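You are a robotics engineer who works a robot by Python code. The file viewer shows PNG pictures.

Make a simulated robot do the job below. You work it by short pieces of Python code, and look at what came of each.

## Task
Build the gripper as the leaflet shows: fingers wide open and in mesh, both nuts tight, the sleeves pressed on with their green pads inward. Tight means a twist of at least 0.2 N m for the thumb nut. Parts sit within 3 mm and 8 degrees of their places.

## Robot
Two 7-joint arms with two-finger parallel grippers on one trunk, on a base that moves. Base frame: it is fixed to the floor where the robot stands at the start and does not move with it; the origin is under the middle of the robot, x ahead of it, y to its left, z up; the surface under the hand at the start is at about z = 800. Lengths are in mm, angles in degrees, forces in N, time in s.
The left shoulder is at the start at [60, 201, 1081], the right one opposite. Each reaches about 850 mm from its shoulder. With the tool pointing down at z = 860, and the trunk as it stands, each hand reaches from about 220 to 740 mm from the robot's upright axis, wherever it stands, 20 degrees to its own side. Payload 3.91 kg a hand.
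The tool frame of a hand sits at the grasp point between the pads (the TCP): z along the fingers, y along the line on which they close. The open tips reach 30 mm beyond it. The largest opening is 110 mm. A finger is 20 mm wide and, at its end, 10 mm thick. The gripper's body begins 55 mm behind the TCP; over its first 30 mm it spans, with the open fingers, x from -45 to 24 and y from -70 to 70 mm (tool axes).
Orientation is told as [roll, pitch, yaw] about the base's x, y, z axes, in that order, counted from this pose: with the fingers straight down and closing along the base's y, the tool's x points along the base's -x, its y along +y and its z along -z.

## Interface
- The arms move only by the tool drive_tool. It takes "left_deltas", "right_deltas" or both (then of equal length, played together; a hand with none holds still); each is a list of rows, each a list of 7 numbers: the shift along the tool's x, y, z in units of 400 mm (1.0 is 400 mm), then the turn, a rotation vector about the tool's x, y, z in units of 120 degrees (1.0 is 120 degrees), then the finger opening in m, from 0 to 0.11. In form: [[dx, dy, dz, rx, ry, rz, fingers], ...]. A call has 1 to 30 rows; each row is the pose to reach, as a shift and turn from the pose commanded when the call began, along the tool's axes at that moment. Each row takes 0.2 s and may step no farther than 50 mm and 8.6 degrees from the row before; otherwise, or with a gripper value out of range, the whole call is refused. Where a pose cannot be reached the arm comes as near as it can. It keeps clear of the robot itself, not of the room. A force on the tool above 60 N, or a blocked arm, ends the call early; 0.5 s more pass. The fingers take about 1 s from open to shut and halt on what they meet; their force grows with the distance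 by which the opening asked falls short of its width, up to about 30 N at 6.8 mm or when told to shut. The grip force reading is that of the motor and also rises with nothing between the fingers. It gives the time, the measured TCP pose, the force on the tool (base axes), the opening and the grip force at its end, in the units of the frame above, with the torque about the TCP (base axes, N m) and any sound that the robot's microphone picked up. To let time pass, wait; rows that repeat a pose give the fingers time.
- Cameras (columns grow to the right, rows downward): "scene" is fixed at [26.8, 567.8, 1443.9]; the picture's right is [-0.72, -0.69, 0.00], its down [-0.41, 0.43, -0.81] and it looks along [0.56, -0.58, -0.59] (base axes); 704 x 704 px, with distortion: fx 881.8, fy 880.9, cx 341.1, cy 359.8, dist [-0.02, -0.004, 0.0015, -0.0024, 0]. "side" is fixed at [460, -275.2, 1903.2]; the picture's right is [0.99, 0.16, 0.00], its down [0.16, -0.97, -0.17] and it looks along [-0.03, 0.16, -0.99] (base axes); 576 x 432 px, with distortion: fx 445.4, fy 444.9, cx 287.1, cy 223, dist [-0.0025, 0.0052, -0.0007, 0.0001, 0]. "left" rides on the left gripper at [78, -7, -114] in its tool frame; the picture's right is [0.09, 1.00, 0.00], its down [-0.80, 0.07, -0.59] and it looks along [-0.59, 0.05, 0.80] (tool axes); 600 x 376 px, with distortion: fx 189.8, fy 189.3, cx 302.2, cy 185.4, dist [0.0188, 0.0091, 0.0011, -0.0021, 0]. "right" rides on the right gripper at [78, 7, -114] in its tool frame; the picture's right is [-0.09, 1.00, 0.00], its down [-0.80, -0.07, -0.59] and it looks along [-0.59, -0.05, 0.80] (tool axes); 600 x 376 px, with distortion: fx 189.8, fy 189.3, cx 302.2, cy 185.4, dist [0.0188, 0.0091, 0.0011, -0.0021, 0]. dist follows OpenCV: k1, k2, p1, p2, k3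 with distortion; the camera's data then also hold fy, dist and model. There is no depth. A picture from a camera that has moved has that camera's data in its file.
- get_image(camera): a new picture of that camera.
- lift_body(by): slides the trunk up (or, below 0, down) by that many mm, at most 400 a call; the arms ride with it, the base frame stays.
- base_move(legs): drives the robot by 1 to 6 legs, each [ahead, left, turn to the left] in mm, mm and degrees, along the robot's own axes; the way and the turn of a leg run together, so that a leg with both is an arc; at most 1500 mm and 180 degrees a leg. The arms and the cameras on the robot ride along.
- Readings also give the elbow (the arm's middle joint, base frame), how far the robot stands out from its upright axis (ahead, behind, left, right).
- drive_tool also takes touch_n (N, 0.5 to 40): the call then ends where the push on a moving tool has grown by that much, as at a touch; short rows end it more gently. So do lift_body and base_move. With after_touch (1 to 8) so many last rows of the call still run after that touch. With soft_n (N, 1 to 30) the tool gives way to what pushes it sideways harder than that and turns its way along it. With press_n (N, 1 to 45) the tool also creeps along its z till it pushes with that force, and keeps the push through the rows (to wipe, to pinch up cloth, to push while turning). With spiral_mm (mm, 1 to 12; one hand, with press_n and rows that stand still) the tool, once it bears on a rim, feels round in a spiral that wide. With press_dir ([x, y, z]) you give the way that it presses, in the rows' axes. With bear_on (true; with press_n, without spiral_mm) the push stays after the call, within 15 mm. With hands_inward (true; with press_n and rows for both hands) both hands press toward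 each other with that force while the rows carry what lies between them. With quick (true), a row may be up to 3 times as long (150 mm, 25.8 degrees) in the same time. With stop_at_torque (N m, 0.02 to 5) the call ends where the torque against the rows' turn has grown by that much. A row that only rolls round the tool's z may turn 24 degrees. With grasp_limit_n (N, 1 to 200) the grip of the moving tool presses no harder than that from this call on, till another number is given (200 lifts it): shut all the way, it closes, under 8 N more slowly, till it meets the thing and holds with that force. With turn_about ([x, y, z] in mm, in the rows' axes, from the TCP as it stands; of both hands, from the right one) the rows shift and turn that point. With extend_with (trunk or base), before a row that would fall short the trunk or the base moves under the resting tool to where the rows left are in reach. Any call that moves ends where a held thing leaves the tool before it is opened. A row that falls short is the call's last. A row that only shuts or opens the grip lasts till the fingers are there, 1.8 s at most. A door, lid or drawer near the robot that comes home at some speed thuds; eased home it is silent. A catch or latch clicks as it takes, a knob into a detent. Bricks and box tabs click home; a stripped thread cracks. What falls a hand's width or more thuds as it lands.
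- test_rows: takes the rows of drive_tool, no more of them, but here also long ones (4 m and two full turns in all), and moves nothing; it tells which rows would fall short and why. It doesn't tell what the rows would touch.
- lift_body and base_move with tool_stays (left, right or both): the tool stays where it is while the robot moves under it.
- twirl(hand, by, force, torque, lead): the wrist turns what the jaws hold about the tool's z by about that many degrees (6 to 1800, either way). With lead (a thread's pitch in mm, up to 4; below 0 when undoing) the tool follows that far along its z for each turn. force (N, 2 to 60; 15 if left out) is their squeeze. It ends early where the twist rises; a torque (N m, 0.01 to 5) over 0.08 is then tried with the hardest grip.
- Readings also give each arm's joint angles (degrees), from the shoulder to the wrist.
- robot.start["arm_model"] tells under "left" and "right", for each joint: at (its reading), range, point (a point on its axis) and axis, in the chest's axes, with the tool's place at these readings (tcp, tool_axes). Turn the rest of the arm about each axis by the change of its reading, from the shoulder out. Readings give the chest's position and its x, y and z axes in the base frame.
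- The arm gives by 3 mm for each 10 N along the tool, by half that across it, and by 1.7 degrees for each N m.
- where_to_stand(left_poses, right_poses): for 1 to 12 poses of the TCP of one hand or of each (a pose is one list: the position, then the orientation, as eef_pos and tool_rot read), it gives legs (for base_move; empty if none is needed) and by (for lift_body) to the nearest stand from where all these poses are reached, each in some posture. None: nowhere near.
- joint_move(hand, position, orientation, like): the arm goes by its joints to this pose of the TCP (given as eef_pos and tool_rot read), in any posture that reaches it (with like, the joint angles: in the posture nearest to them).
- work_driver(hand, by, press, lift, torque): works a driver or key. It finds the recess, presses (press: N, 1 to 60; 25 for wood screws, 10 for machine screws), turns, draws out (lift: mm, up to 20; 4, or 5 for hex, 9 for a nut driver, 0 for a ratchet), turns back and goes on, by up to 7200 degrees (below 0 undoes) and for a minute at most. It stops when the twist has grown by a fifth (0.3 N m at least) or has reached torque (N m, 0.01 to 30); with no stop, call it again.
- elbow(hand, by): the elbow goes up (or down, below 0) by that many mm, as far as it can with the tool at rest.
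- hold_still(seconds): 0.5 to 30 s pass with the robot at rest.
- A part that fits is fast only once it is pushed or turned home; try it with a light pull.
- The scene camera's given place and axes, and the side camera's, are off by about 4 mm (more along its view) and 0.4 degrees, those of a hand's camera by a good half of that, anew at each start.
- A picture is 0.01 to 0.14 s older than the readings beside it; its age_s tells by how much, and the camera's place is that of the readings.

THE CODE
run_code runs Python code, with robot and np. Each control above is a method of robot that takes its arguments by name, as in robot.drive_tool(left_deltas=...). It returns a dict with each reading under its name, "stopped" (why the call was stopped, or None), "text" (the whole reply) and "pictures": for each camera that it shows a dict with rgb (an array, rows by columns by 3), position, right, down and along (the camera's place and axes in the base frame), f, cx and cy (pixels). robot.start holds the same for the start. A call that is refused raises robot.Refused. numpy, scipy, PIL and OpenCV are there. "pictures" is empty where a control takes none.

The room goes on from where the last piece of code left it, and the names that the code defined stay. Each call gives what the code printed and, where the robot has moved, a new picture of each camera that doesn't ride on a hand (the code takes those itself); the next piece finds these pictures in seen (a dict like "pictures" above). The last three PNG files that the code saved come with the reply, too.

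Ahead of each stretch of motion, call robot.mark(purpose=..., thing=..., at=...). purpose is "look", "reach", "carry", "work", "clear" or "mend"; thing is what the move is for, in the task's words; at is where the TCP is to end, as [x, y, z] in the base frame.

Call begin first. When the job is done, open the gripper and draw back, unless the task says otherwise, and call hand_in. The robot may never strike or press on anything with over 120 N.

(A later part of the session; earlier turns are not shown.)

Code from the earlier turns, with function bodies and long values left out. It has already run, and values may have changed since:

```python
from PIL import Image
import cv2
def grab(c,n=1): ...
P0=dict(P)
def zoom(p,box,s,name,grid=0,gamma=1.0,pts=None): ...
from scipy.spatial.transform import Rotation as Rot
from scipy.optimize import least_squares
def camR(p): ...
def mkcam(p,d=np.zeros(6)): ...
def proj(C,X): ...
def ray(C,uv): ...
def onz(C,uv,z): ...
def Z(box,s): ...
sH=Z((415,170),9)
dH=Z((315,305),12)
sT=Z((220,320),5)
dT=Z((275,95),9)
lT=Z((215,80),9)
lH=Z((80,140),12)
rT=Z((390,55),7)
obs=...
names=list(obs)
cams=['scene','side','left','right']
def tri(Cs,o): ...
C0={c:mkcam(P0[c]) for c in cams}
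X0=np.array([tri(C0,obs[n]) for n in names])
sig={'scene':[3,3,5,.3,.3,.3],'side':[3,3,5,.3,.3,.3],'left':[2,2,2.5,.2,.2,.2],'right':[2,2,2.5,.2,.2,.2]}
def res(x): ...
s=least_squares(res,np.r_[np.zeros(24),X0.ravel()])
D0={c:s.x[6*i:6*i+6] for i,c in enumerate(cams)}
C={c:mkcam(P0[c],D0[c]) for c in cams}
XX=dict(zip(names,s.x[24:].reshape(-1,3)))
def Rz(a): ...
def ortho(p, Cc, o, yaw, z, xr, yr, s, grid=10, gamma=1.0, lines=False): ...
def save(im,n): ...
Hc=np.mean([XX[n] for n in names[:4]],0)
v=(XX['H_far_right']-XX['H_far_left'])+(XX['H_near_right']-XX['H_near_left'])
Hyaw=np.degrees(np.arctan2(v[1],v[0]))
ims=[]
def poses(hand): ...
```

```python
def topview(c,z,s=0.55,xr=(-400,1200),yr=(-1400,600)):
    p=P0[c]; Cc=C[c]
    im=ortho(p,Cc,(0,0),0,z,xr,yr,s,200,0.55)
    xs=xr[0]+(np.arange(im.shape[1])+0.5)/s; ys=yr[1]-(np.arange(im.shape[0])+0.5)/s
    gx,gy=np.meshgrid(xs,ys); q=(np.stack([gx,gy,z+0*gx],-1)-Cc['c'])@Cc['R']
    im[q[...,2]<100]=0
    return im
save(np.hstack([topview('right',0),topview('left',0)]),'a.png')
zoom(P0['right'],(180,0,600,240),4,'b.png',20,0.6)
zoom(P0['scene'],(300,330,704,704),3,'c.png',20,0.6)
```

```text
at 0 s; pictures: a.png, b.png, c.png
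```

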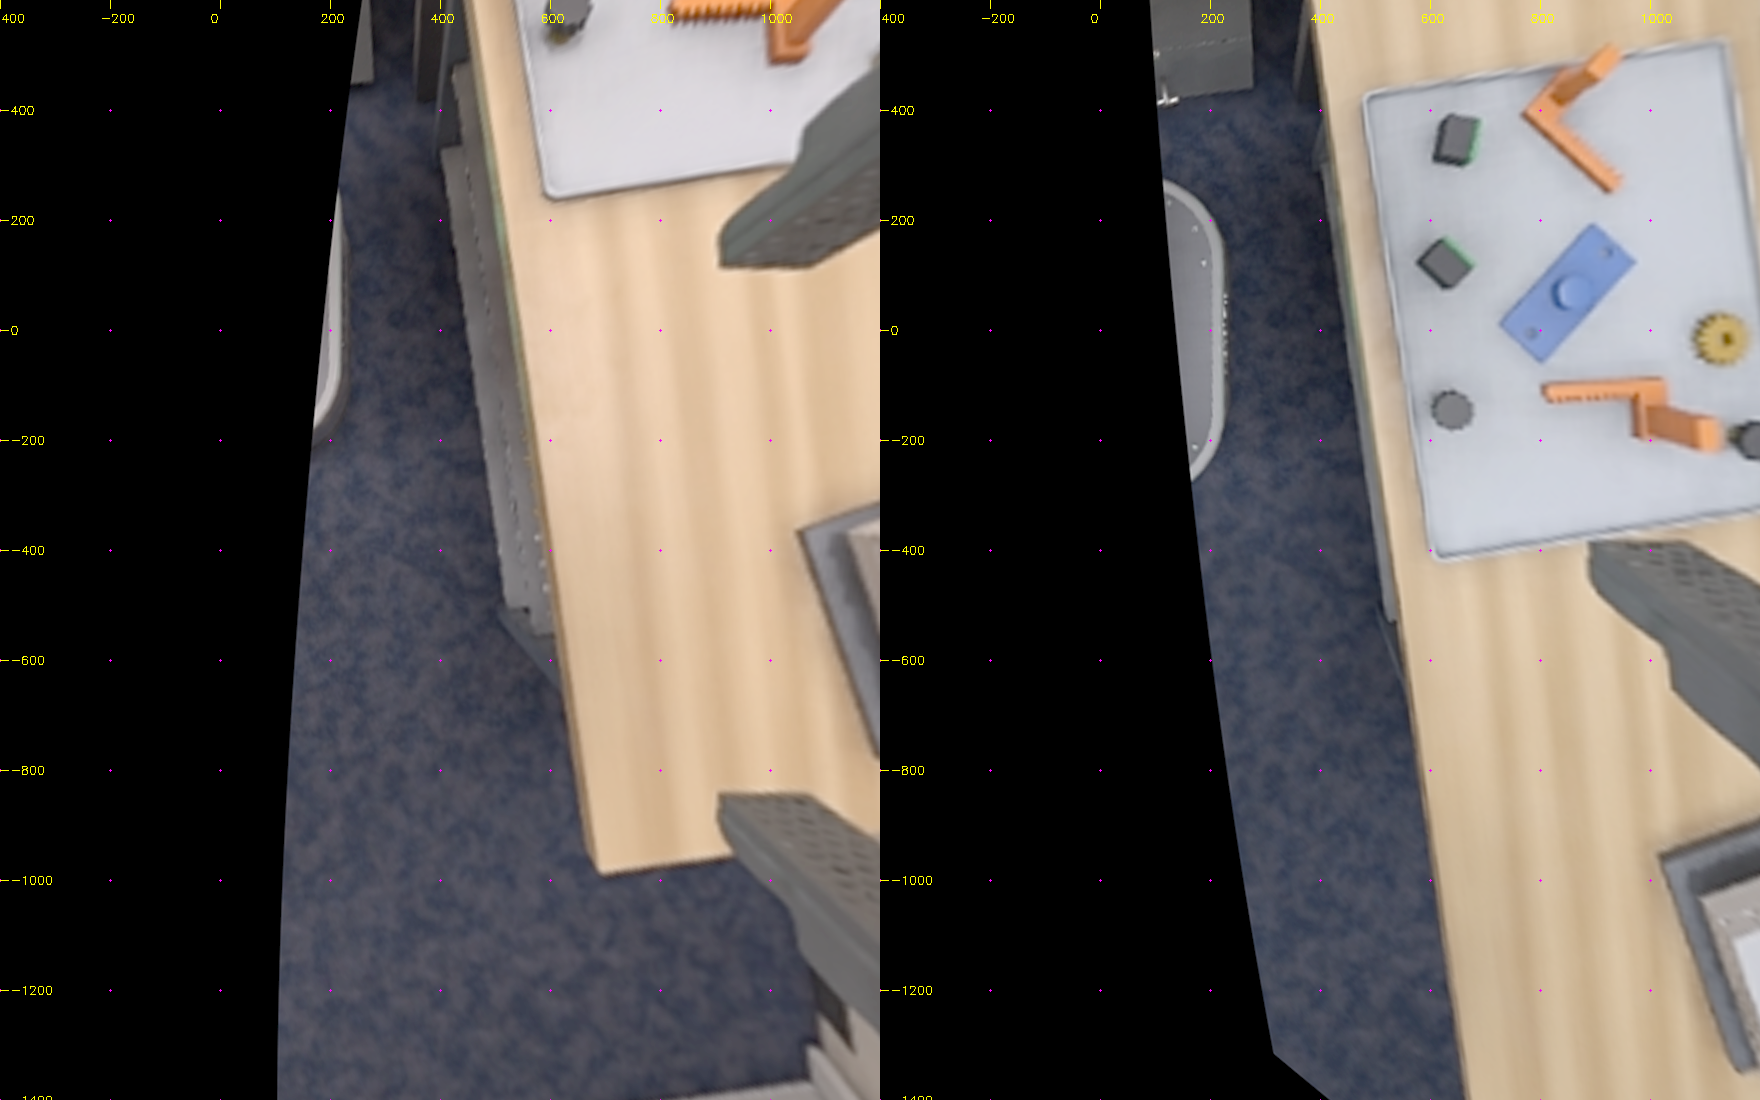

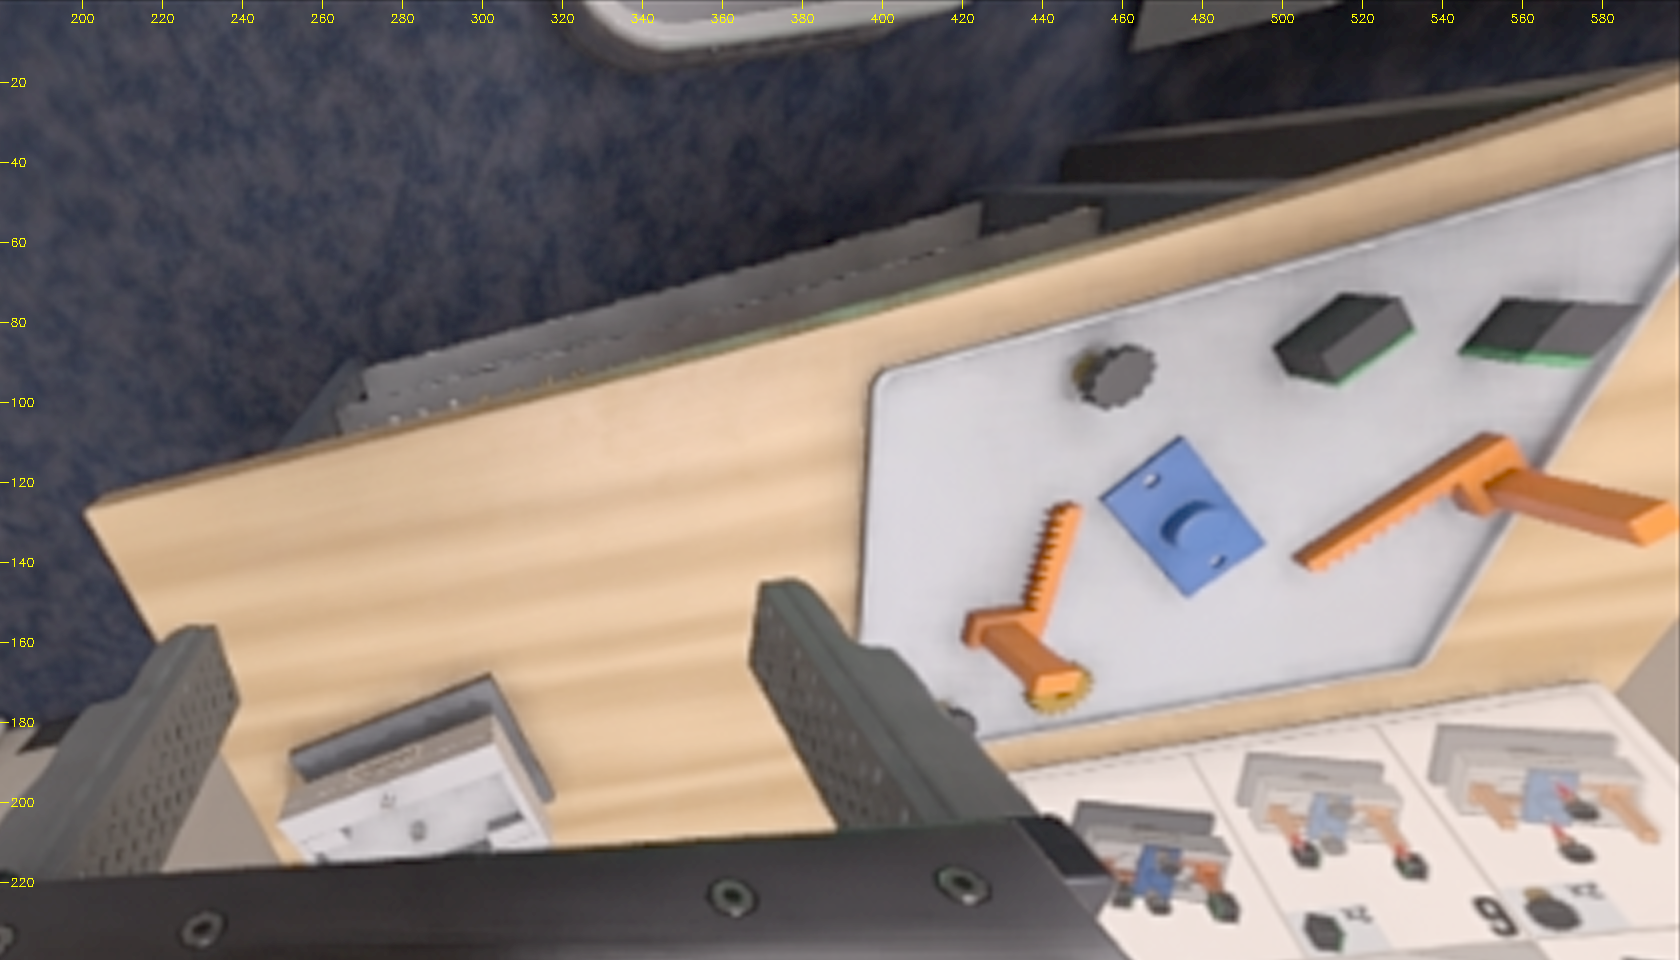

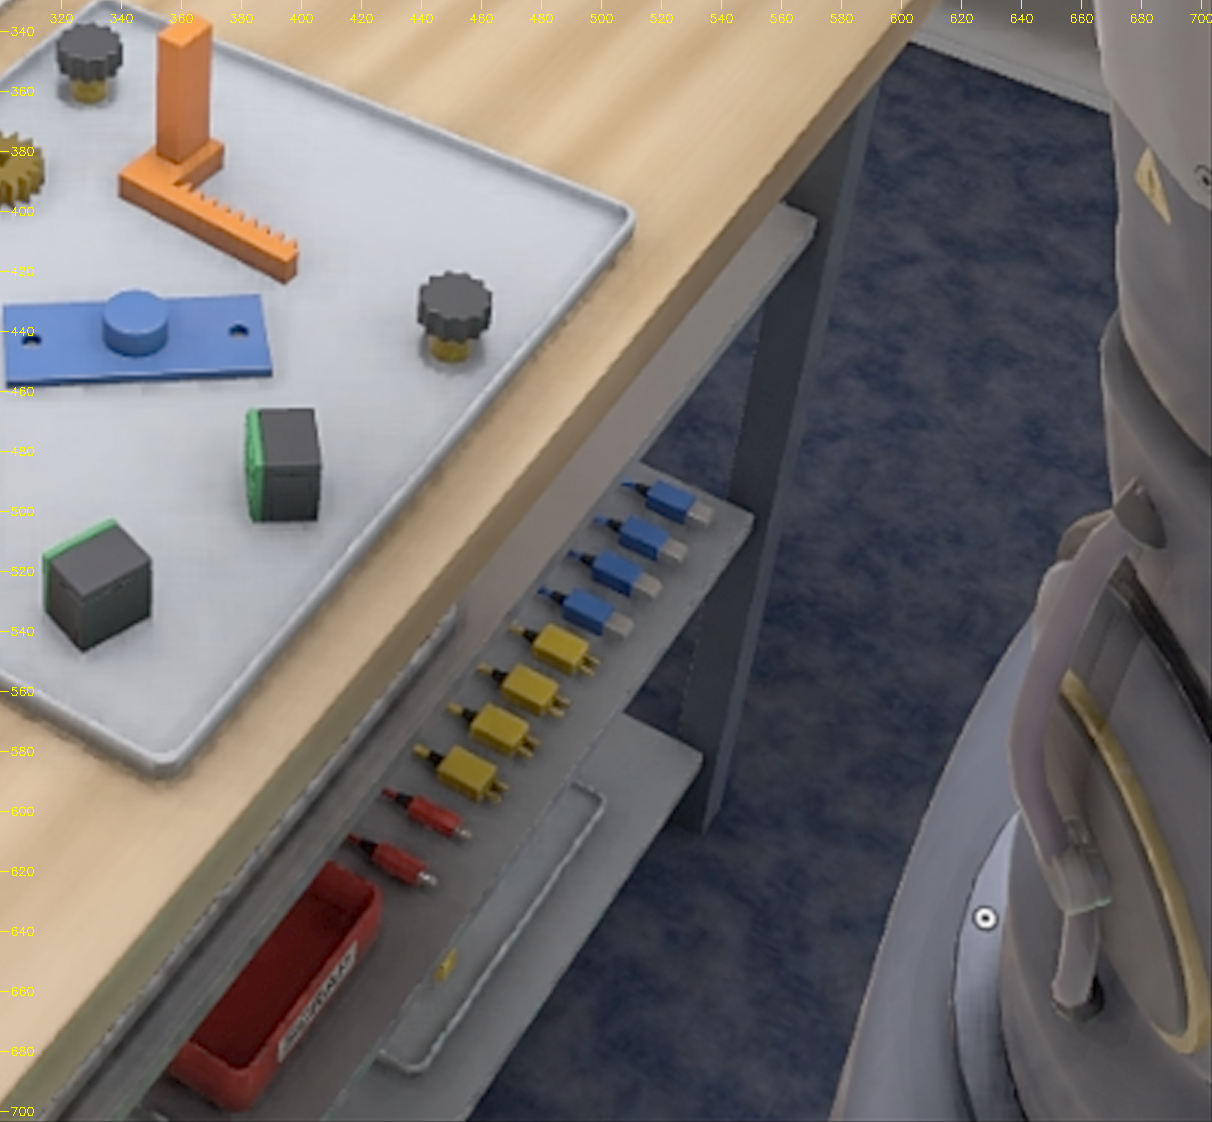

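```python
R0=np.diag([-1.,1,-1])
def Rtool(rpy): return Rot.from_euler('xyz',rpy,degrees=True).as_matrix()@R0
def rpy(R): return Rot.from_matrix(R@R0).as_euler('xyz',degrees=True)
LOG=[]
def show(r,h='left'):
    LOG.append(r)
    print('t',r['t'],'stop',r['stopped'],'pos',r[h+'_eef_pos'],'rot',r[h+'_tool_rot'],'F',r[h+'_wrist_force'],'T',r[h+'_torque'],'w',r[h+'_gripper_width'],'gf',r[h+'_finger_force'])
    known=('t:','left_','right_','trunk','robot x','stands','chest')
    for l in r['text'].split('\n'):
        if not l.startswith(known): print('   >>',l)
robot.mark(purpose='reach',thing='gear',at=[604,28,838])
r=robot.base_move(legs=[[140,-440,0]])
print(r['text'])
LOG.append(r)
```

```text
t: 2.8
left_eef_pos: [506.7, -382.5, 1172.1]
left_tool_rot: [0.0, 0.0, -0.7]
left_wrist_force: [0.3, -0.3, 0.2]
left_torque: [0.01, -0.05, 0.01]
left_gripper_width: 110.0
left_finger_force: 0.1
left_joint angles: [-36.2, 15.4, 0.7, 92.2, -16.2, 85.0, 40.2]
left_elbow: [272.2, -180.4, 1404.9]
right_eef_pos: [527.9, -754.8, 1101.6]
right_tool_rot: [0.0, 0.1, -0.8]
right_wrist_force: [-0.3, 0.2, 0.0]
right_torque: [0.01, 0.04, 0.0]
right_gripper_width: 110.0
right_finger_force: 0.0
right_joint angles: [-10.6, 6.6, -15.9, 99.7, -19.0, 73.1, 0.2]
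right_elbow: [227.6, -751.7, 1401.2]
trunk travel left (down, up): [-525.0, 65.0]
robot x, y, heading: [135.6, -442.6, -0.7]
stands out: [443.0, 287.0, 336.0, 378.0]
chest position: [136.9, -441.0, 1080.1]
chest axes: [[0.9999, -0.0138, -0.001], [0.0138, 0.9999, 0.0], [0.001, 0.0, 1.0]]
at 3 s; pictures: scene, side
```

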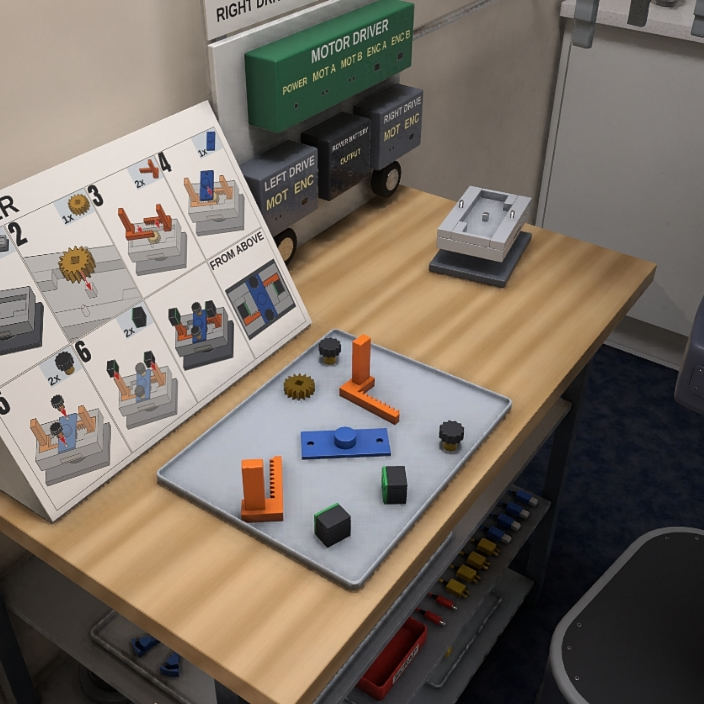

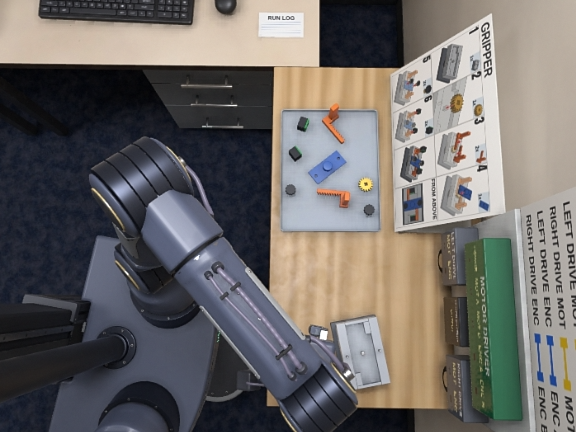

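```python
def grab(c,n=8):
    ims=[]; rs=[]
    for i in range(n):
        r=robot.get_image(camera=c); p=r['pictures'][c]; ims.append(p['rgb'].astype(np.float32)); rs.append(r)
    p=dict(p); p['fl']=np.mean(ims,0); p['rgb']=np.clip(p['fl']+0.5,0,255).astype(np.uint8); p['cam']=c
    if 'left_eef_pos' in r:
        p['tcp']=np.array(r['left_eef_pos']); p['rot']=np.array(r['left_tool_rot']); p['w']=r['left_gripper_width']
    return p
r=robot.get_image(camera='left'); print(r.keys(), r['text'])
V={}
for c in cams: P0[c]['cam']=c
P0['left'].update(tcp=np.array(robot.start['left_eef_pos']),rot=np.array(robot.start['left_tool_rot']))
V['L0']=P0['left']; V['R0']=P0['right']; V['S0']=P0['scene']; V['D0']=P0['side']
V['L1']=grab('left',12); V['R1']=grab('right',12); V['S1']=grab('scene',8)
for k in ['L0','L1']:
    p=V[k]; print({a:b for a,b in p.items() if a not in('rgb','fl')})
zoom(V['L1'],(0,0,600,376),3,'a.png',20)
zoom(V['R1'],(300,0,600,300),4,'b.png',20)
```

```text
dict_keys(['stopped', 'text', 'taken', 'pictures']) taken
{'position': array([ 295.9,   54.8, 1287. ]), 'right': array([-0.09,  1.  ,  0.  ]), 'down': array([0.8 , 0.07, 0.59]), 'along': array([ 0.59,  0.05, -0.81]), 'f': 189.8, 'cx': 302.2, 'cy': 185.4, 'fy': 189.3, 'dist': array([ 0.02,  0.01,  0.  , -0.  ,  0.  ]), 'model': 'radial', 'age_s': 0.126, 'std': np.float32(3.753668), 'cam': 'left', 'tcp': array([ 372. ,   61.9, 1172.4]), 'rot': array([0.1, 0.1, 0. ])}
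{'position': array([ 431.4, -389.5, 1287.5]), 'right': array([-0.07,  1.  ,  0.  ]), 'down': array([0.8 , 0.06, 0.59]), 'along': array([ 0.59,  0.04, -0.81]), 'f': 189.8, 'cx': 302.2, 'cy': 185.4, 'fy': 189.3, 'dist': array([ 0.02,  0.01,  0.  , -0.  ,  0.  ]), 'model': 'radial', 'age_s': 0.133, 'cam': 'left'}
at 3 s; pictures: a.png, b.png
```

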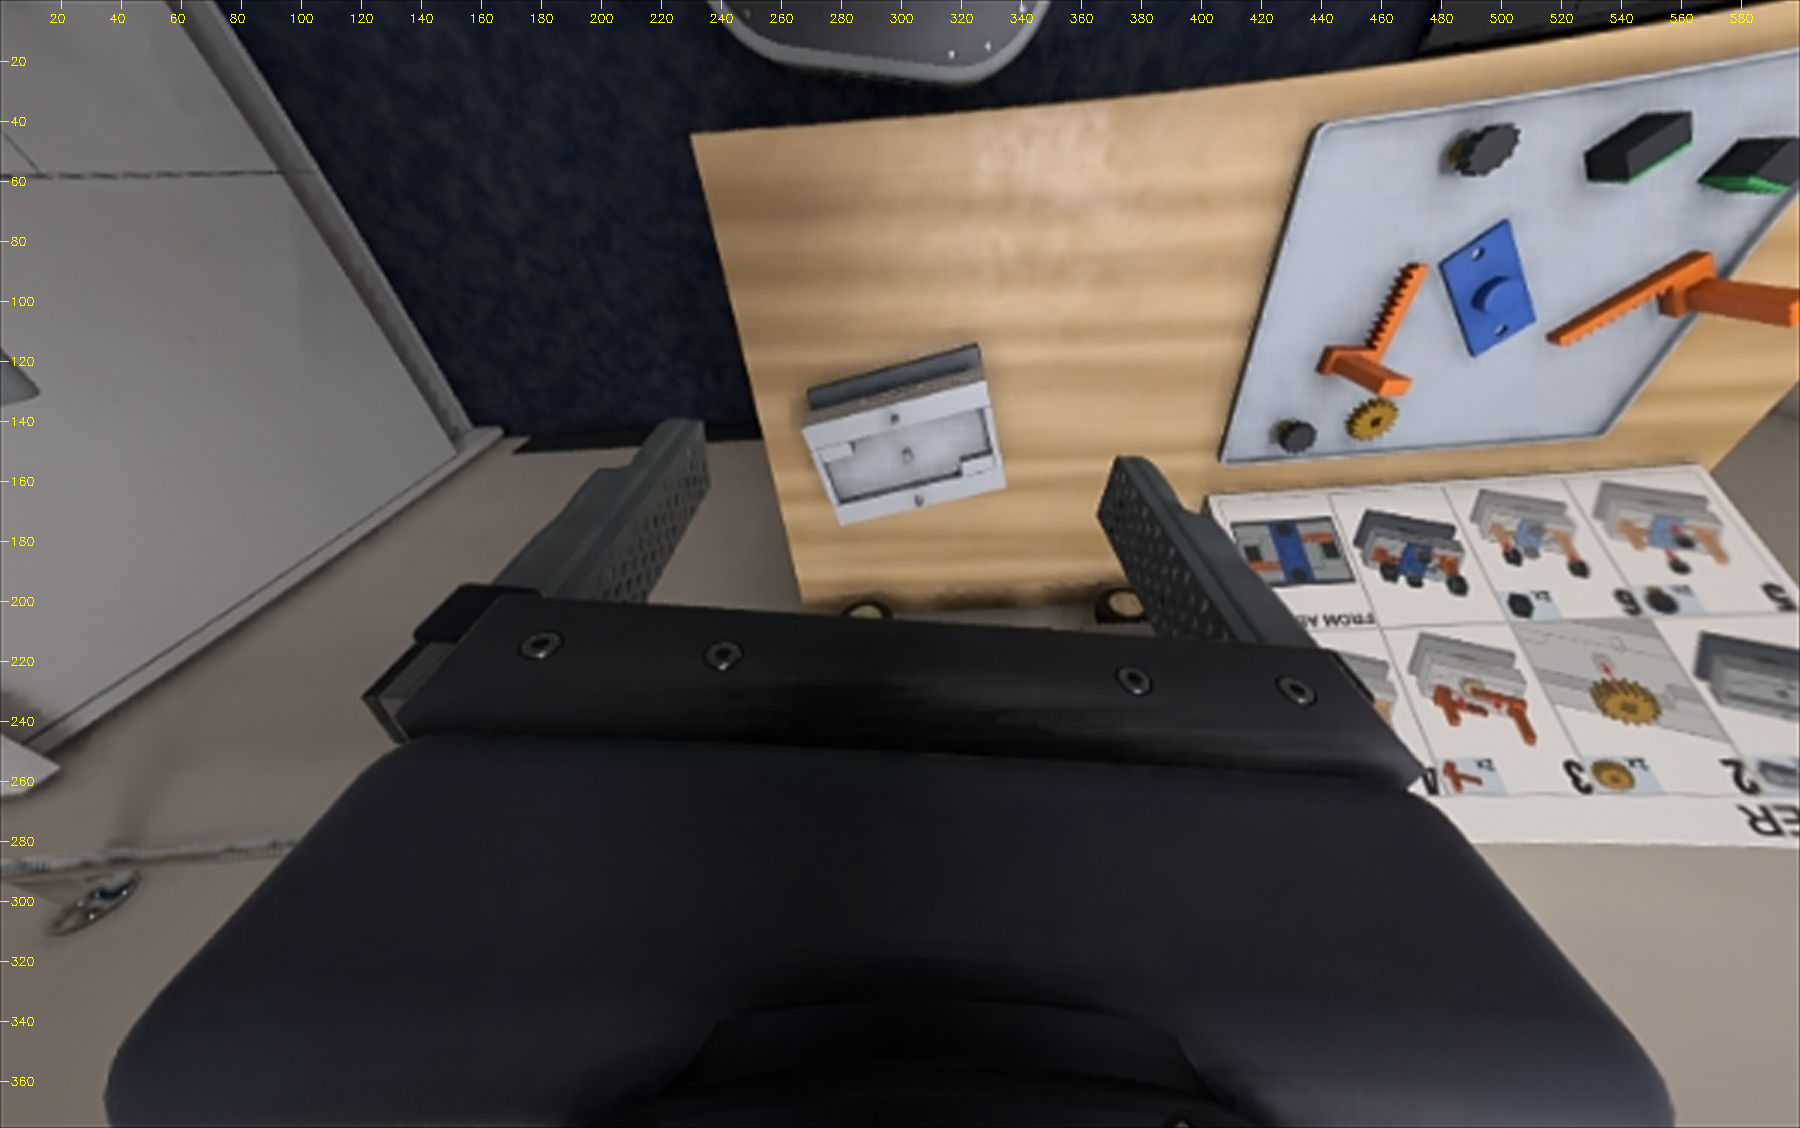

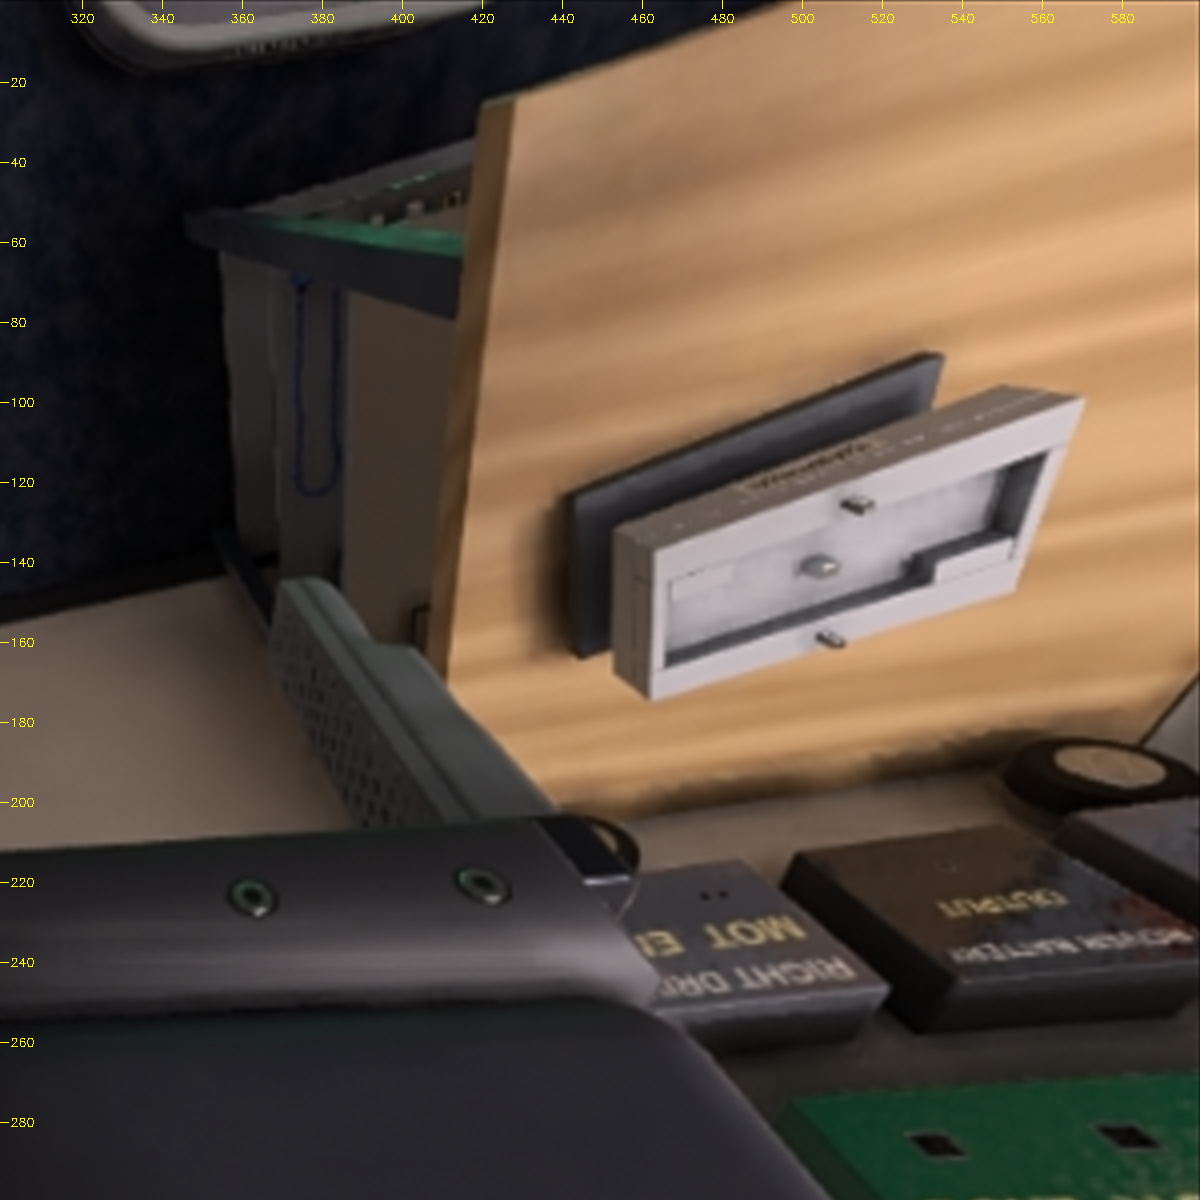

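```python
import time
from scipy.ndimage import map_coordinates, gaussian_filter
V['L1'].update(tcp=np.array([506.7,-382.5,1172.1]),rot=np.array([0,0,-0.7]),w=110); V['L0']['w']=110
def box(x0,x1,y0,y1,z0,z1): return np.array([[x0,y0,z0],[x1,y1,z1]],float)
def loop(pts,z): 
    return [((*pts[i],z),(*pts[(i+1)%len(pts)],z)) for i in range(len(pts))]
def rect(x0,x1,y0,y1): return [(x0,y0),(x1,y0),(x1,y1),(x0,y1)]
def vert(pts,z0,z1): return [((*p,z0),(*p,z1)) for p in pts]
def circ(r,n=24,c=(0,0)): return [(c[0]+r*np.cos(a),c[1]+r*np.sin(a)) for a in np.arange(n)*2*np.pi/n]
DIM=dict(hL=73,hW=47,pL=67,pW=27,bx=40,by=14,hH=30.5,pD=12.5, cL=46.7,cW=19.8,cT=4, rb=26.5,rf=13.5,rx=10,rl=70,rh=12,px=6,py=10,ph=69, sx=9,sy=13,sh=26,sp=2.5)
def m_housing(d):
    pk=[(d['pL'],d['pW']),(-d['bx'],d['pW']),(-d['bx'],d['by']),(-d['pL'],d['by']),(-d['pL'],-d['pW']),(d['bx'],-d['pW']),(d['bx'],-d['by']),(d['pL'],-d['by'])]
    o=rect(-d['hL'],d['hL'],-d['hW'],d['hW'])
    E=loop(o,0)+loop(pk,0)+loop(o,-d['hH'])+vert(o,-d['hH'],0)+loop(pk,-d['pD'])
    B=[box(-d['hL'],d['hL'],d['pW'],d['hW'],-d['pD'],0),box(-d['hL'],d['hL'],-d['hW'],-d['pW'],-d['pD'],0),box(d['pL'],d['hL'],-d['pW'],d['pW'],-d['pD'],0),box(-d['hL'],-d['pL'],-d['pW'],d['pW'],-d['pD'],0),
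       box(d['bx'],d['pL'],-d['pW'],-d['by'],-d['pD'],0),box(-d['pL'],-d['bx'],d['by'],d['pW'],-d['pD'],0),box(-d['hL'],d['hL'],-d['hW'],d['hW'],-d['hH'],-d['pD']),box(-4,4,33,41,0,13),box(-4,4,-41,-33,0,13),box(-5,5,-5,5,-12,0)]
    return np.array(E,float),B
def m_cover(d):
    o=rect(-d['cW'],d['cW'],-d['cL'],d['cL'])
    return np.array(loop(o,d['cT'])+loop(o,0),float),[box(-d['cW'],d['cW'],-d['cL'],d['cL'],0,d['cT']),box(-11,11,-11,11,4,14.5)]
def m_rack(d):
    o=[(-d['rl'],18.5),(-d['rl'],d['rb']),(d['rx'],d['rb']),(d['rx'],-d['rf']),(-d['rx'],-d['rf']),(-d['rx'],13)]
    p=rect(-d['px'],d['px'],-d['py'],d['py'])
    E=loop(o,d['rh'])[:-1]+loop(o,0)[:-1]+vert(o[1:5],0,d['rh'])+loop(p,d['ph'])+vert(p,d['rh'],d['ph'])+loop(p,d['rh'])
    return np.array(E,float),[box(-d['rx'],d['rx'],-d['rf'],d['rb'],0,d['rh']),box(-d['rl'],-d['rx'],15,d['rb'],0,d['rh']),box(-d['px'],d['px'],-d['py'],d['py'],d['rh'],d['ph'])]
def m_sleeve(d):  # pad toward -x
    o=rect(-d['sx'],d['sx'],-d['sy'],d['sy'])
    return np.array(loop(o,d['sh'])+loop(o,0)+vert(o,0,d['sh']),float),[box(-d['sx'],d['sx'],-d['sy'],d['sy'],0,d['sh']),box(-d['sx']-d['sp'],-d['sx'],-d['sy'],d['sy'],0,d['sh'])]
def poseR(q): return Rot.from_euler('xyz',[q[4] if len(q)>4 else 0,q[5] if len(q)>5 else 0,q[3]],degrees=True).as_matrix()
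def hidden(X,cpos,occ,eps=0.25):
    h=np.zeros(len(X),bool)
    for (R,t,B) in occ:
        a=(X-t)@R; b=(cpos-t)@R; dv=b-a; dv[np.abs(dv)<1e-9]=1e-9
        for bb in B:
            t0=(bb[0]+eps-a)/dv; t1=(bb[1]-eps-a)/dv
            tn=np.minimum(t0,t1).max(1); tf=np.maximum(t0,t1).min(1)
            h|=(tn<tf)&(tf>0)&(tn<1)
    return h
def hand_occ(tcp,rot,w):
    a=w/2
    return (Rtool(rot),np.array(tcp,float),[box(-14,14,a-1.5,a+13,-60,32),box(-14,14,-a-13,-a+1.5,-60,32),box(-14,14,a,a+24,-60,0),box(-14,14,-a-24,-a,-60,0),box(-47,27,-80,80,-90,-53),box(-50,40,-70,70,-105,-75)])
def samples(E,Cc,step=2.0,margin=1.8):
    idx=[];ts=[]
    for i,(a,b) in enumerate(E):
        L=np.linalg.norm(proj(Cc,a)-proj(Cc,b))
        if L<2*margin+0.5 or L>2000: continue
        n=max(1,int((L-2*margin)/step)+1)
        t=(margin+(np.arange(n)+0.5)/n*(L-2*margin))/L
        idx+=[i]*n; ts+=list(t)
    return np.array(idx,int),np.array(ts)
def edge_meas(p,Cc,Ew,occ,rng=2.0,thr=6):
    idx,ts=samples(Ew,Cc)
    if len(idx)==0: return None
    X=Ew[idx,0]*(1-ts[:,None])+Ew[idx,1]*ts[:,None]
    uv=proj(Cc,X); tg=proj(Cc,X+1e-3*(Ew[idx,1]-Ew[idx,0]))-uv; tg/=np.linalg.norm(tg,axis=1,keepdims=True); n=np.stack([-tg[:,1],tg[:,0]],1)
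    Hh,Ww=p['rgb'].shape[:2]
    ok=~hidden(X,Cc['c'],occ)&(uv[:,0]>4)&(uv[:,0]<Ww-5)&(uv[:,1]>4)&(uv[:,1]<Hh-5)&(((X-Cc['c'])@Cc['R'])[:,2]>20)
    idx,ts,uv,tg,n=idx[ok],ts[ok],uv[ok],tg[ok],n[ok]
    if len(idx)==0: return None
    if 'co' not in p:
        from scipy.ndimage import spline_filter
        p['co']=[spline_filter(p['fl'][...,k].astype(float),3) for k in range(3)]
    s=np.arange(-rng-0.5,rng+0.51,0.1)
    prof=0
    for o in (-1,0,1):
        Q=uv[:,None]+n[:,None]*s[None,:,None]+o*tg[:,None]
        prof=prof+np.stack([map_coordinates(p['co'][k],[Q[...,1],Q[...,0]],order=3,prefilter=False,mode='nearest') for k in range(3)],-1)/3
    g=np.linalg.norm(prof[:,10:]-prof[:,:-10],axis=2)/np.sqrt(3); sc=s[5:-5]
    pk=np.zeros_like(g,bool); pk[:,1:-1]=(g[:,1:-1]>=g[:,:-2])&(g[:,1:-1]>g[:,2:])
    score=np.where(pk,g*np.exp(-0.5*(sc/(0.6*rng))**2),0); j=score.argmax(1); ar=np.arange(len(j)); gm=g[ar,j]
    ok=(score.max(1)>0)&(gm>thr)
    j=np.clip(j,1,g.shape[1]-2); den=g[ar,j-1]-2*g[ar,j]+g[ar,j+1]; off=sc[j]+0.1*0.5*(g[ar,j-1]-g[ar,j+1])/np.where(np.abs(den)<1e-9,1,den)
    m=uv+n*off[:,None]
    # drop edges that lie within 1.8 px of another, parallel, visible edge
    dd=uv[:,None]-uv[None]; near=(np.abs((dd*n[:,None]).sum(2))<1.8)&(np.abs((dd*tg[:,None]).sum(2))<1.5)&(idx[:,None]!=idx[None])&(np.abs(tg@tg.T)>0.9)
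    ok&=~near.any(1)
    return idx[ok],ts[ok],m[ok],n[ok],np.clip(gm[ok]/25,0.2,1)
MOD=dict(H=m_housing,cov=m_cover,rA=m_rack,rB=m_rack,s1=m_sleeve,s2=m_sleeve)
POSE=dict(H=np.r_[Hc,Hyaw],cov=np.r_[503.1,58.5,806,-42.4],rA=np.r_[557,-24.8,806,4],rB=np.r_[496.8,191.7,806,138],s1=np.r_[416.6,76.7,806,-141],s2=np.r_[423.5,158.7,806,171])
def world(name,q,d):
    E,B=MOD[name](d); R=poseR(q); return E@R.T+q[:3],(R,np.array(q[:3]),B)
DC={c:D0[c].copy() for c in cams}; DV={}
def viewcam(k,DC_=None,DV_=None):
    DC_=DC if DC_ is None else DC_; DV_=DV if DV_ is None else DV_
    return mkcam(V[k],DC_[V[k]['cam']]+DV_.get(k,0))
def overlay(p,Cc,Es,box_,s,name=None,occ=None,gamma=0.8,col=(0,255,0)):
    o=zoom(p,box_,s,None,10,gamma)
    for E in Es:
        for a,b in E:
            t=np.linspace(0,1,max(3,int(np.linalg.norm(proj(Cc,a)-proj(Cc,b))*s/5)%600))[:,None]; X=a*(1-t)+b*t
            if occ is not None: X=X[~hidden(X,Cc['c'],occ)]
            for u in proj(Cc,X):
                cv2.circle(o,(int(round((u[0]-box_[0]+0.5)*s-0.5)),int(round((u[1]-box_[1]+0.5)*s-0.5))),1,col,-1)
    if name: save(o,name)
    return o
W={n:world(n,POSE[n],DIM) for n in POSE}
overlay(V['S1'],viewcam('S1'),[W[n][0] for n in W],(220,320,480,560),5,'a.png',[W[n][1] for n in W])
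overlay(V['L1'],viewcam('L1'),[W[n][0] for n in W],(260,105,345,180),12,'b.png',[W[n][1] for n in W])
overlay(V['R1'],viewcam('R1'),[W[n][0] for n in W],(435,80,580,180),9,'c.png',[W[n][1] for n in W]);
```

```text
at 3 s; pictures: a.png, b.png, c.png
```

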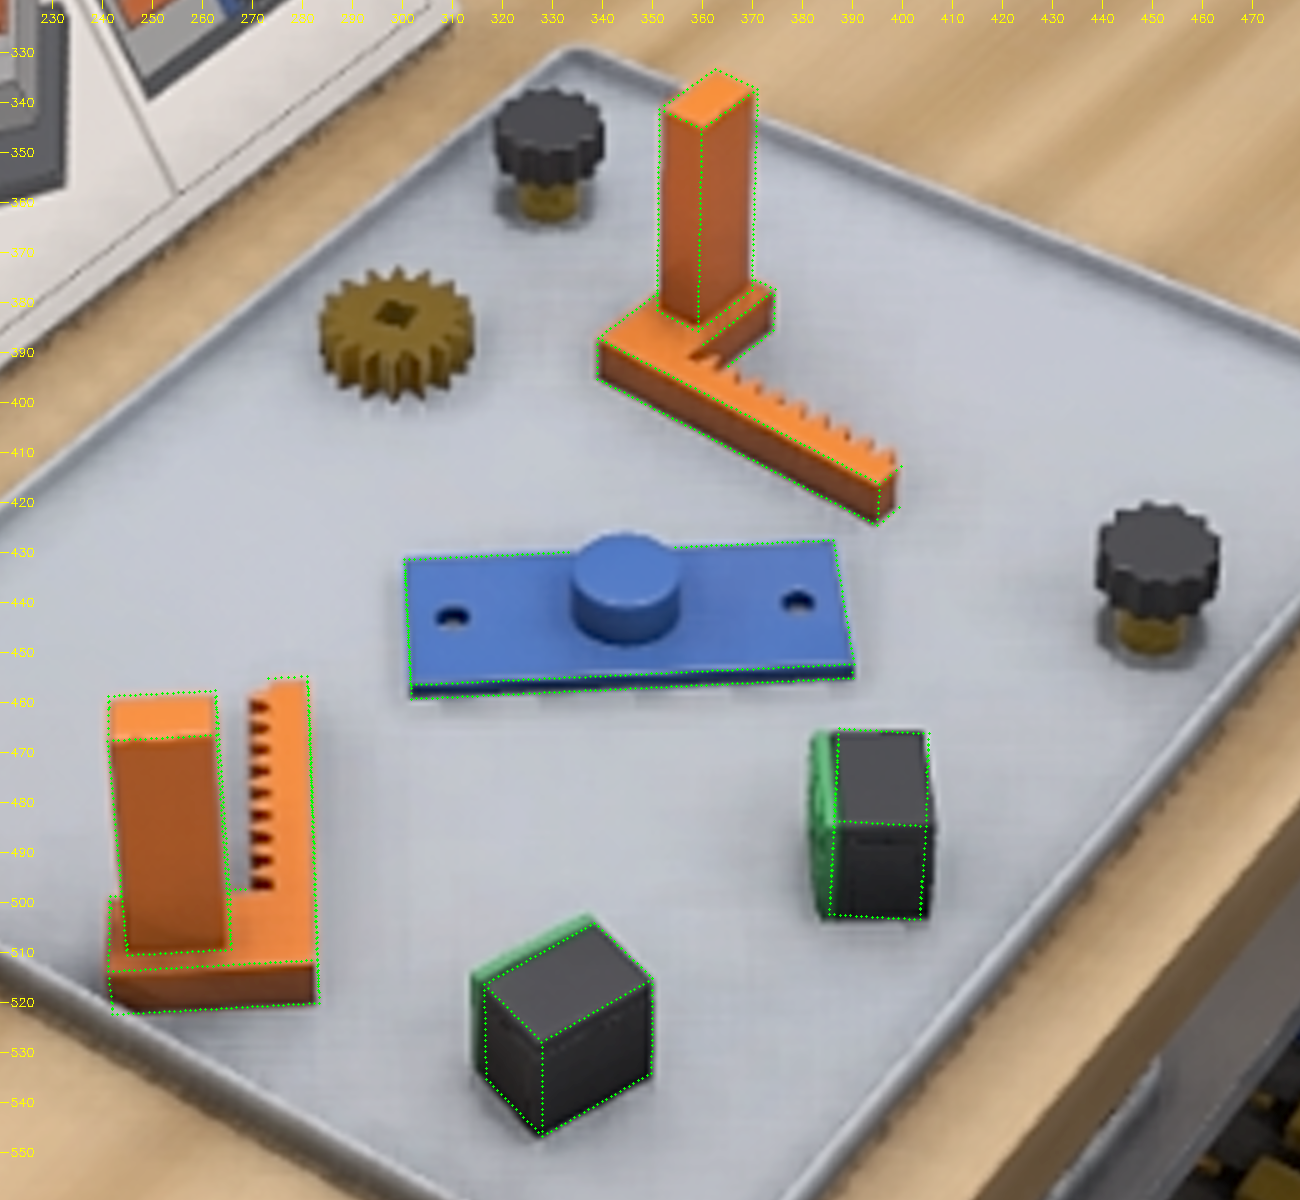

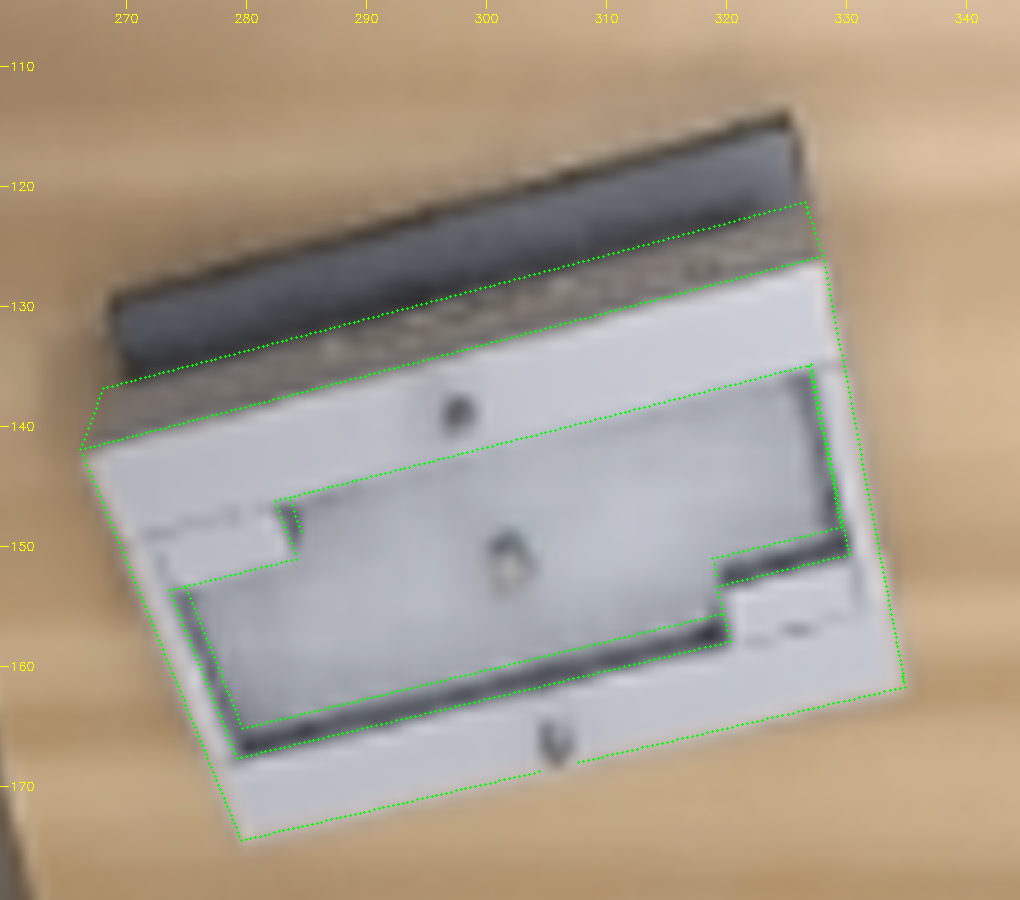

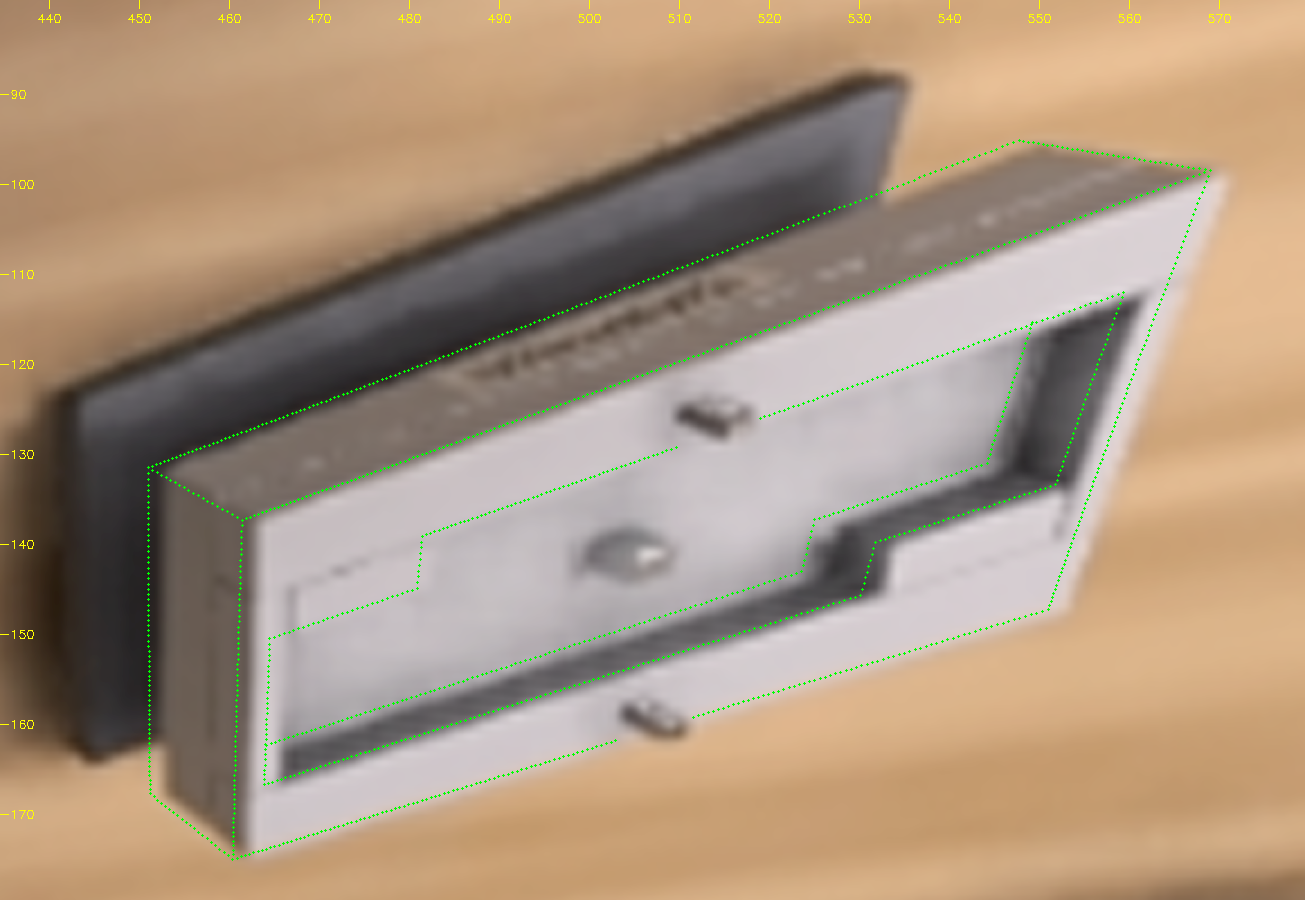

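```python
SIGC={'scene':[3,3,5,.3,.3,.3],'side':[3,3,5,.3,.3,.3],'left':[2,2,2.5,.2,.2,.2],'right':[2,2,2.5,.2,.2,.2]}
def bundle(VO,free_pose,free_dim=(),free_cam=(),free_view=(),iters=3,rngs=(2.5,1.6,1.3),sv=(0.6,0.6,0.6,0.07,0.07,0.07),samez=(),extra_occ=None,verbose=True,prior_pose=None):
    # VO: view -> list of objects ; free_pose: obj -> indices
    keys=[('P',o,i) for o,ii in free_pose.items() for i in ii]+[('D',k,0) for k in free_dim]+[('C',c,i) for c in free_cam for i in range(6)]+[('V',k,i) for k in free_view for i in range(6)]
    for k in free_view: DV.setdefault(k,np.zeros(6))
    def get(): return np.array([POSE[a][i] if t=='P' else DIM[a] if t=='D' else DC[a][i] if t=='C' else DV[a][i] for t,a,i in keys])
    def put(x):
        for v,(t,a,i) in zip(x,keys):
            if t=='P': POSE[a][i]=v
            elif t=='D': DIM[a]=v
            elif t=='C': DC[a][i]=v
            else: DV[a][i]=v
    objs=sorted({o for l in VO.values() for o in l}); x00=get()
    for it in range(iters):
        Wd={o:world(o,POSE[o],DIM) for o in objs}; M={}
        for k,l in VO.items():
            Cc=viewcam(k); occ=[Wd[o][1] for o in l]
            if 'tcp' in V[k] and 'w' in V[k]: occ.append(hand_occ(V[k]['tcp'],V[k]['rot'],V[k]['w']))
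            if extra_occ and k in extra_occ: occ+=extra_occ[k]
            for o in l:
                m=edge_meas(V[k],Cc,Wd[o][0],occ,rngs[min(it,len(rngs)-1)])
                if m is not None and len(m[0]): M[k,o]=m
        def rs(x,split=False):
            put(x); Wd={o:world(o,POSE[o],DIM)[0] for o in objs}; Cs={k:viewcam(k) for k in VO}; r=[]; sp={}
            for (k,o),(idx,ts,m,n,w) in M.items():
                E=Wd[o]; X=E[idx,0]*(1-ts[:,None])+E[idx,1]*ts[:,None]; e=((proj(Cs[k],X)-m)*n).sum(1); sp[k,o]=e
                z=e/0.3; r.append(np.sign(z)*np.sqrt(np.log1p(z*z))*w*0.5)
            if split: return sp
            for c in free_cam: r.append(DC[c]/SIGC[c])
            for k in free_view: r.append(DV[k]/np.array(sv))
            for j,(t,a,i) in enumerate(keys):
                if t=='D': r.append([(x[j]-x00[j])/1.0])
                if t=='P': r.append([(x[j]-x00[j])/(prior_pose[a][i] if prior_pose and a in prior_pose else 10.0)])
            if samez: zz=np.array([POSE[o][2] for o in samez]); r.append((zz-zz.mean())/0.03)
            return np.concatenate(r)
        s=least_squares(rs,get(),max_nfev=25,diff_step=None,x_scale='jac'); put(s.x)
    sd=np.sqrt(np.diag(np.linalg.pinv(s.jac.T@s.jac)))
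    if verbose:
        sp=rs(s.x,True); print({k[0]+':'+k[1]:(len(e),round(float(np.median(np.abs(e))),2)) for k,e in sp.items()})
        for o in free_pose: print(o,POSE[o],'sd',sd[[j for j,k in enumerate(keys) if k[:2]==('P',o)]])
        if free_dim: print({k:round(float(DIM[k]),2) for k in free_dim})
        for c in free_cam: print(c,DC[c],'sd',sd[[j for j,k in enumerate(keys) if k[:2]==('C',c)]])
        for k in free_view: print(k,DV[k])
    return M
tray=['cov','rA','rB','s1','s2']
POSE['s1'][3]=-141; 
VO0={'S1':['H']+tray,'D0':['H']+tray,'L0':['H']+tray,'L1':['H','cov','rA','rB','s1'],'R0':tray,'R1':['H']}
t0=time.time()
M=bundle(VO0,{o:range(4) for o in POSE},list(DIM.keys()),cams,['L0','L1','R0','R1'],iters=4,rngs=(3,2,1.5,1.3),samez=tray); print(time.time()-t0)
```

```text
{'S1:H': (262, 0.09), 'S1:cov': (130, 0.12), 'S1:rA': (160, 0.08), 'S1:rB': (108, 0.13), 'S1:s1': (57, 0.12), 'S1:s2': (67, 0.07), 'D0:H': (92, 0.1), 'D0:cov': (23, 0.05), 'D0:rA': (24, 0.2), 'D0:rB': (23, 0.09), 'D0:s1': (20, 0.13), 'D0:s2': (16, 0.09), 'L0:H': (84, 0.07), 'L0:cov': (22, 0.05), 'L0:rA': (20, 0.09), 'L0:rB': (10, 0.15), 'L0:s1': (20, 0.06), 'L0:s2': (21, 0.05), 'L1:H': (200, 0.08), 'L1:cov': (27, 0.07), 'L1:rA': (61, 0.07), 'L1:rB': (110, 0.09), 'L1:s1': (57, 0.07), 'R0:cov': (27, 0.04), 'R0:rA': (64, 0.14), 'R0:rB': (141, 0.09), 'R0:s1': (52, 0.1), 'R0:s2': (36, 0.12), 'R1:H': (376, 0.09)}
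H [ 640.57 -374.78  872.6   -70.57] sd [1.56 1.36 1.63 0.11]
cov [502.31  58.38 807.16 -42.54] sd [1.52 1.38 1.64 0.21]
rA [556.48 -25.09 807.16   3.8 ] sd [1.51 1.36 1.64 0.28]
rB [495.91 191.64 807.16 137.6 ] sd [1.55 1.47 1.64 0.31]
s1 [ 416.19   76.69  807.16 -133.78] sd [1.48 1.37 1.64 0.73]
s2 [423.13 158.49 807.16 168.75] sd [1.51 1.43 1.64 0.81]
{'hL': 72.75, 'hW': 46.74, 'pL': 66.92, 'pW': 27.27, 'bx': 40.15, 'by': 14.39, 'hH': 29.66, 'pD': 11.67, 'cL': 46.68, 'cW': 19.86, 'cT': 4.11, 'rb': 26.68, 'rf': 13.47, 'rx': 10.03, 'rl': 69.85, 'rh': 11.42, 'px': 5.5, 'py': 9.55, 'ph': 68.6, 'sx': 9.7, 'sy': 13.4, 'sh': 26.15, 'sp': 2.5}
scene [-0.7   1.82 -1.13 -0.55  0.24 -0.17] sd [1.91 1.81 2.25 0.08 0.09 0.09]
side [-0.78  1.59  0.77 -0.18 -0.27  0.04] sd [2.56 2.53 1.87 0.13 0.15 0.09]
left [-1.15  1.02  0.87 -0.18  0.05  0.01] sd [1.32 1.41 1.57 0.12 0.08 0.08]
right [ 1.03 -0.38 -1.13  0.1   0.07 -0.03] sd [1.4  1.45 1.68 0.12 0.12 0.1 ]
L0 [-0.18  0.16  0.11 -0.02  0.   -0.03]
L1 [ 0.08 -0.06 -0.06  0.    0.01  0.03]
R0 [ 0.24 -0.04 -0.36  0.    0.04  0.02]
R1 [-0.15  0.01  0.29  0.01 -0.04 -0.02]
30.04438042640686
at 3 s; pictures: none, as the robot has not moved
```

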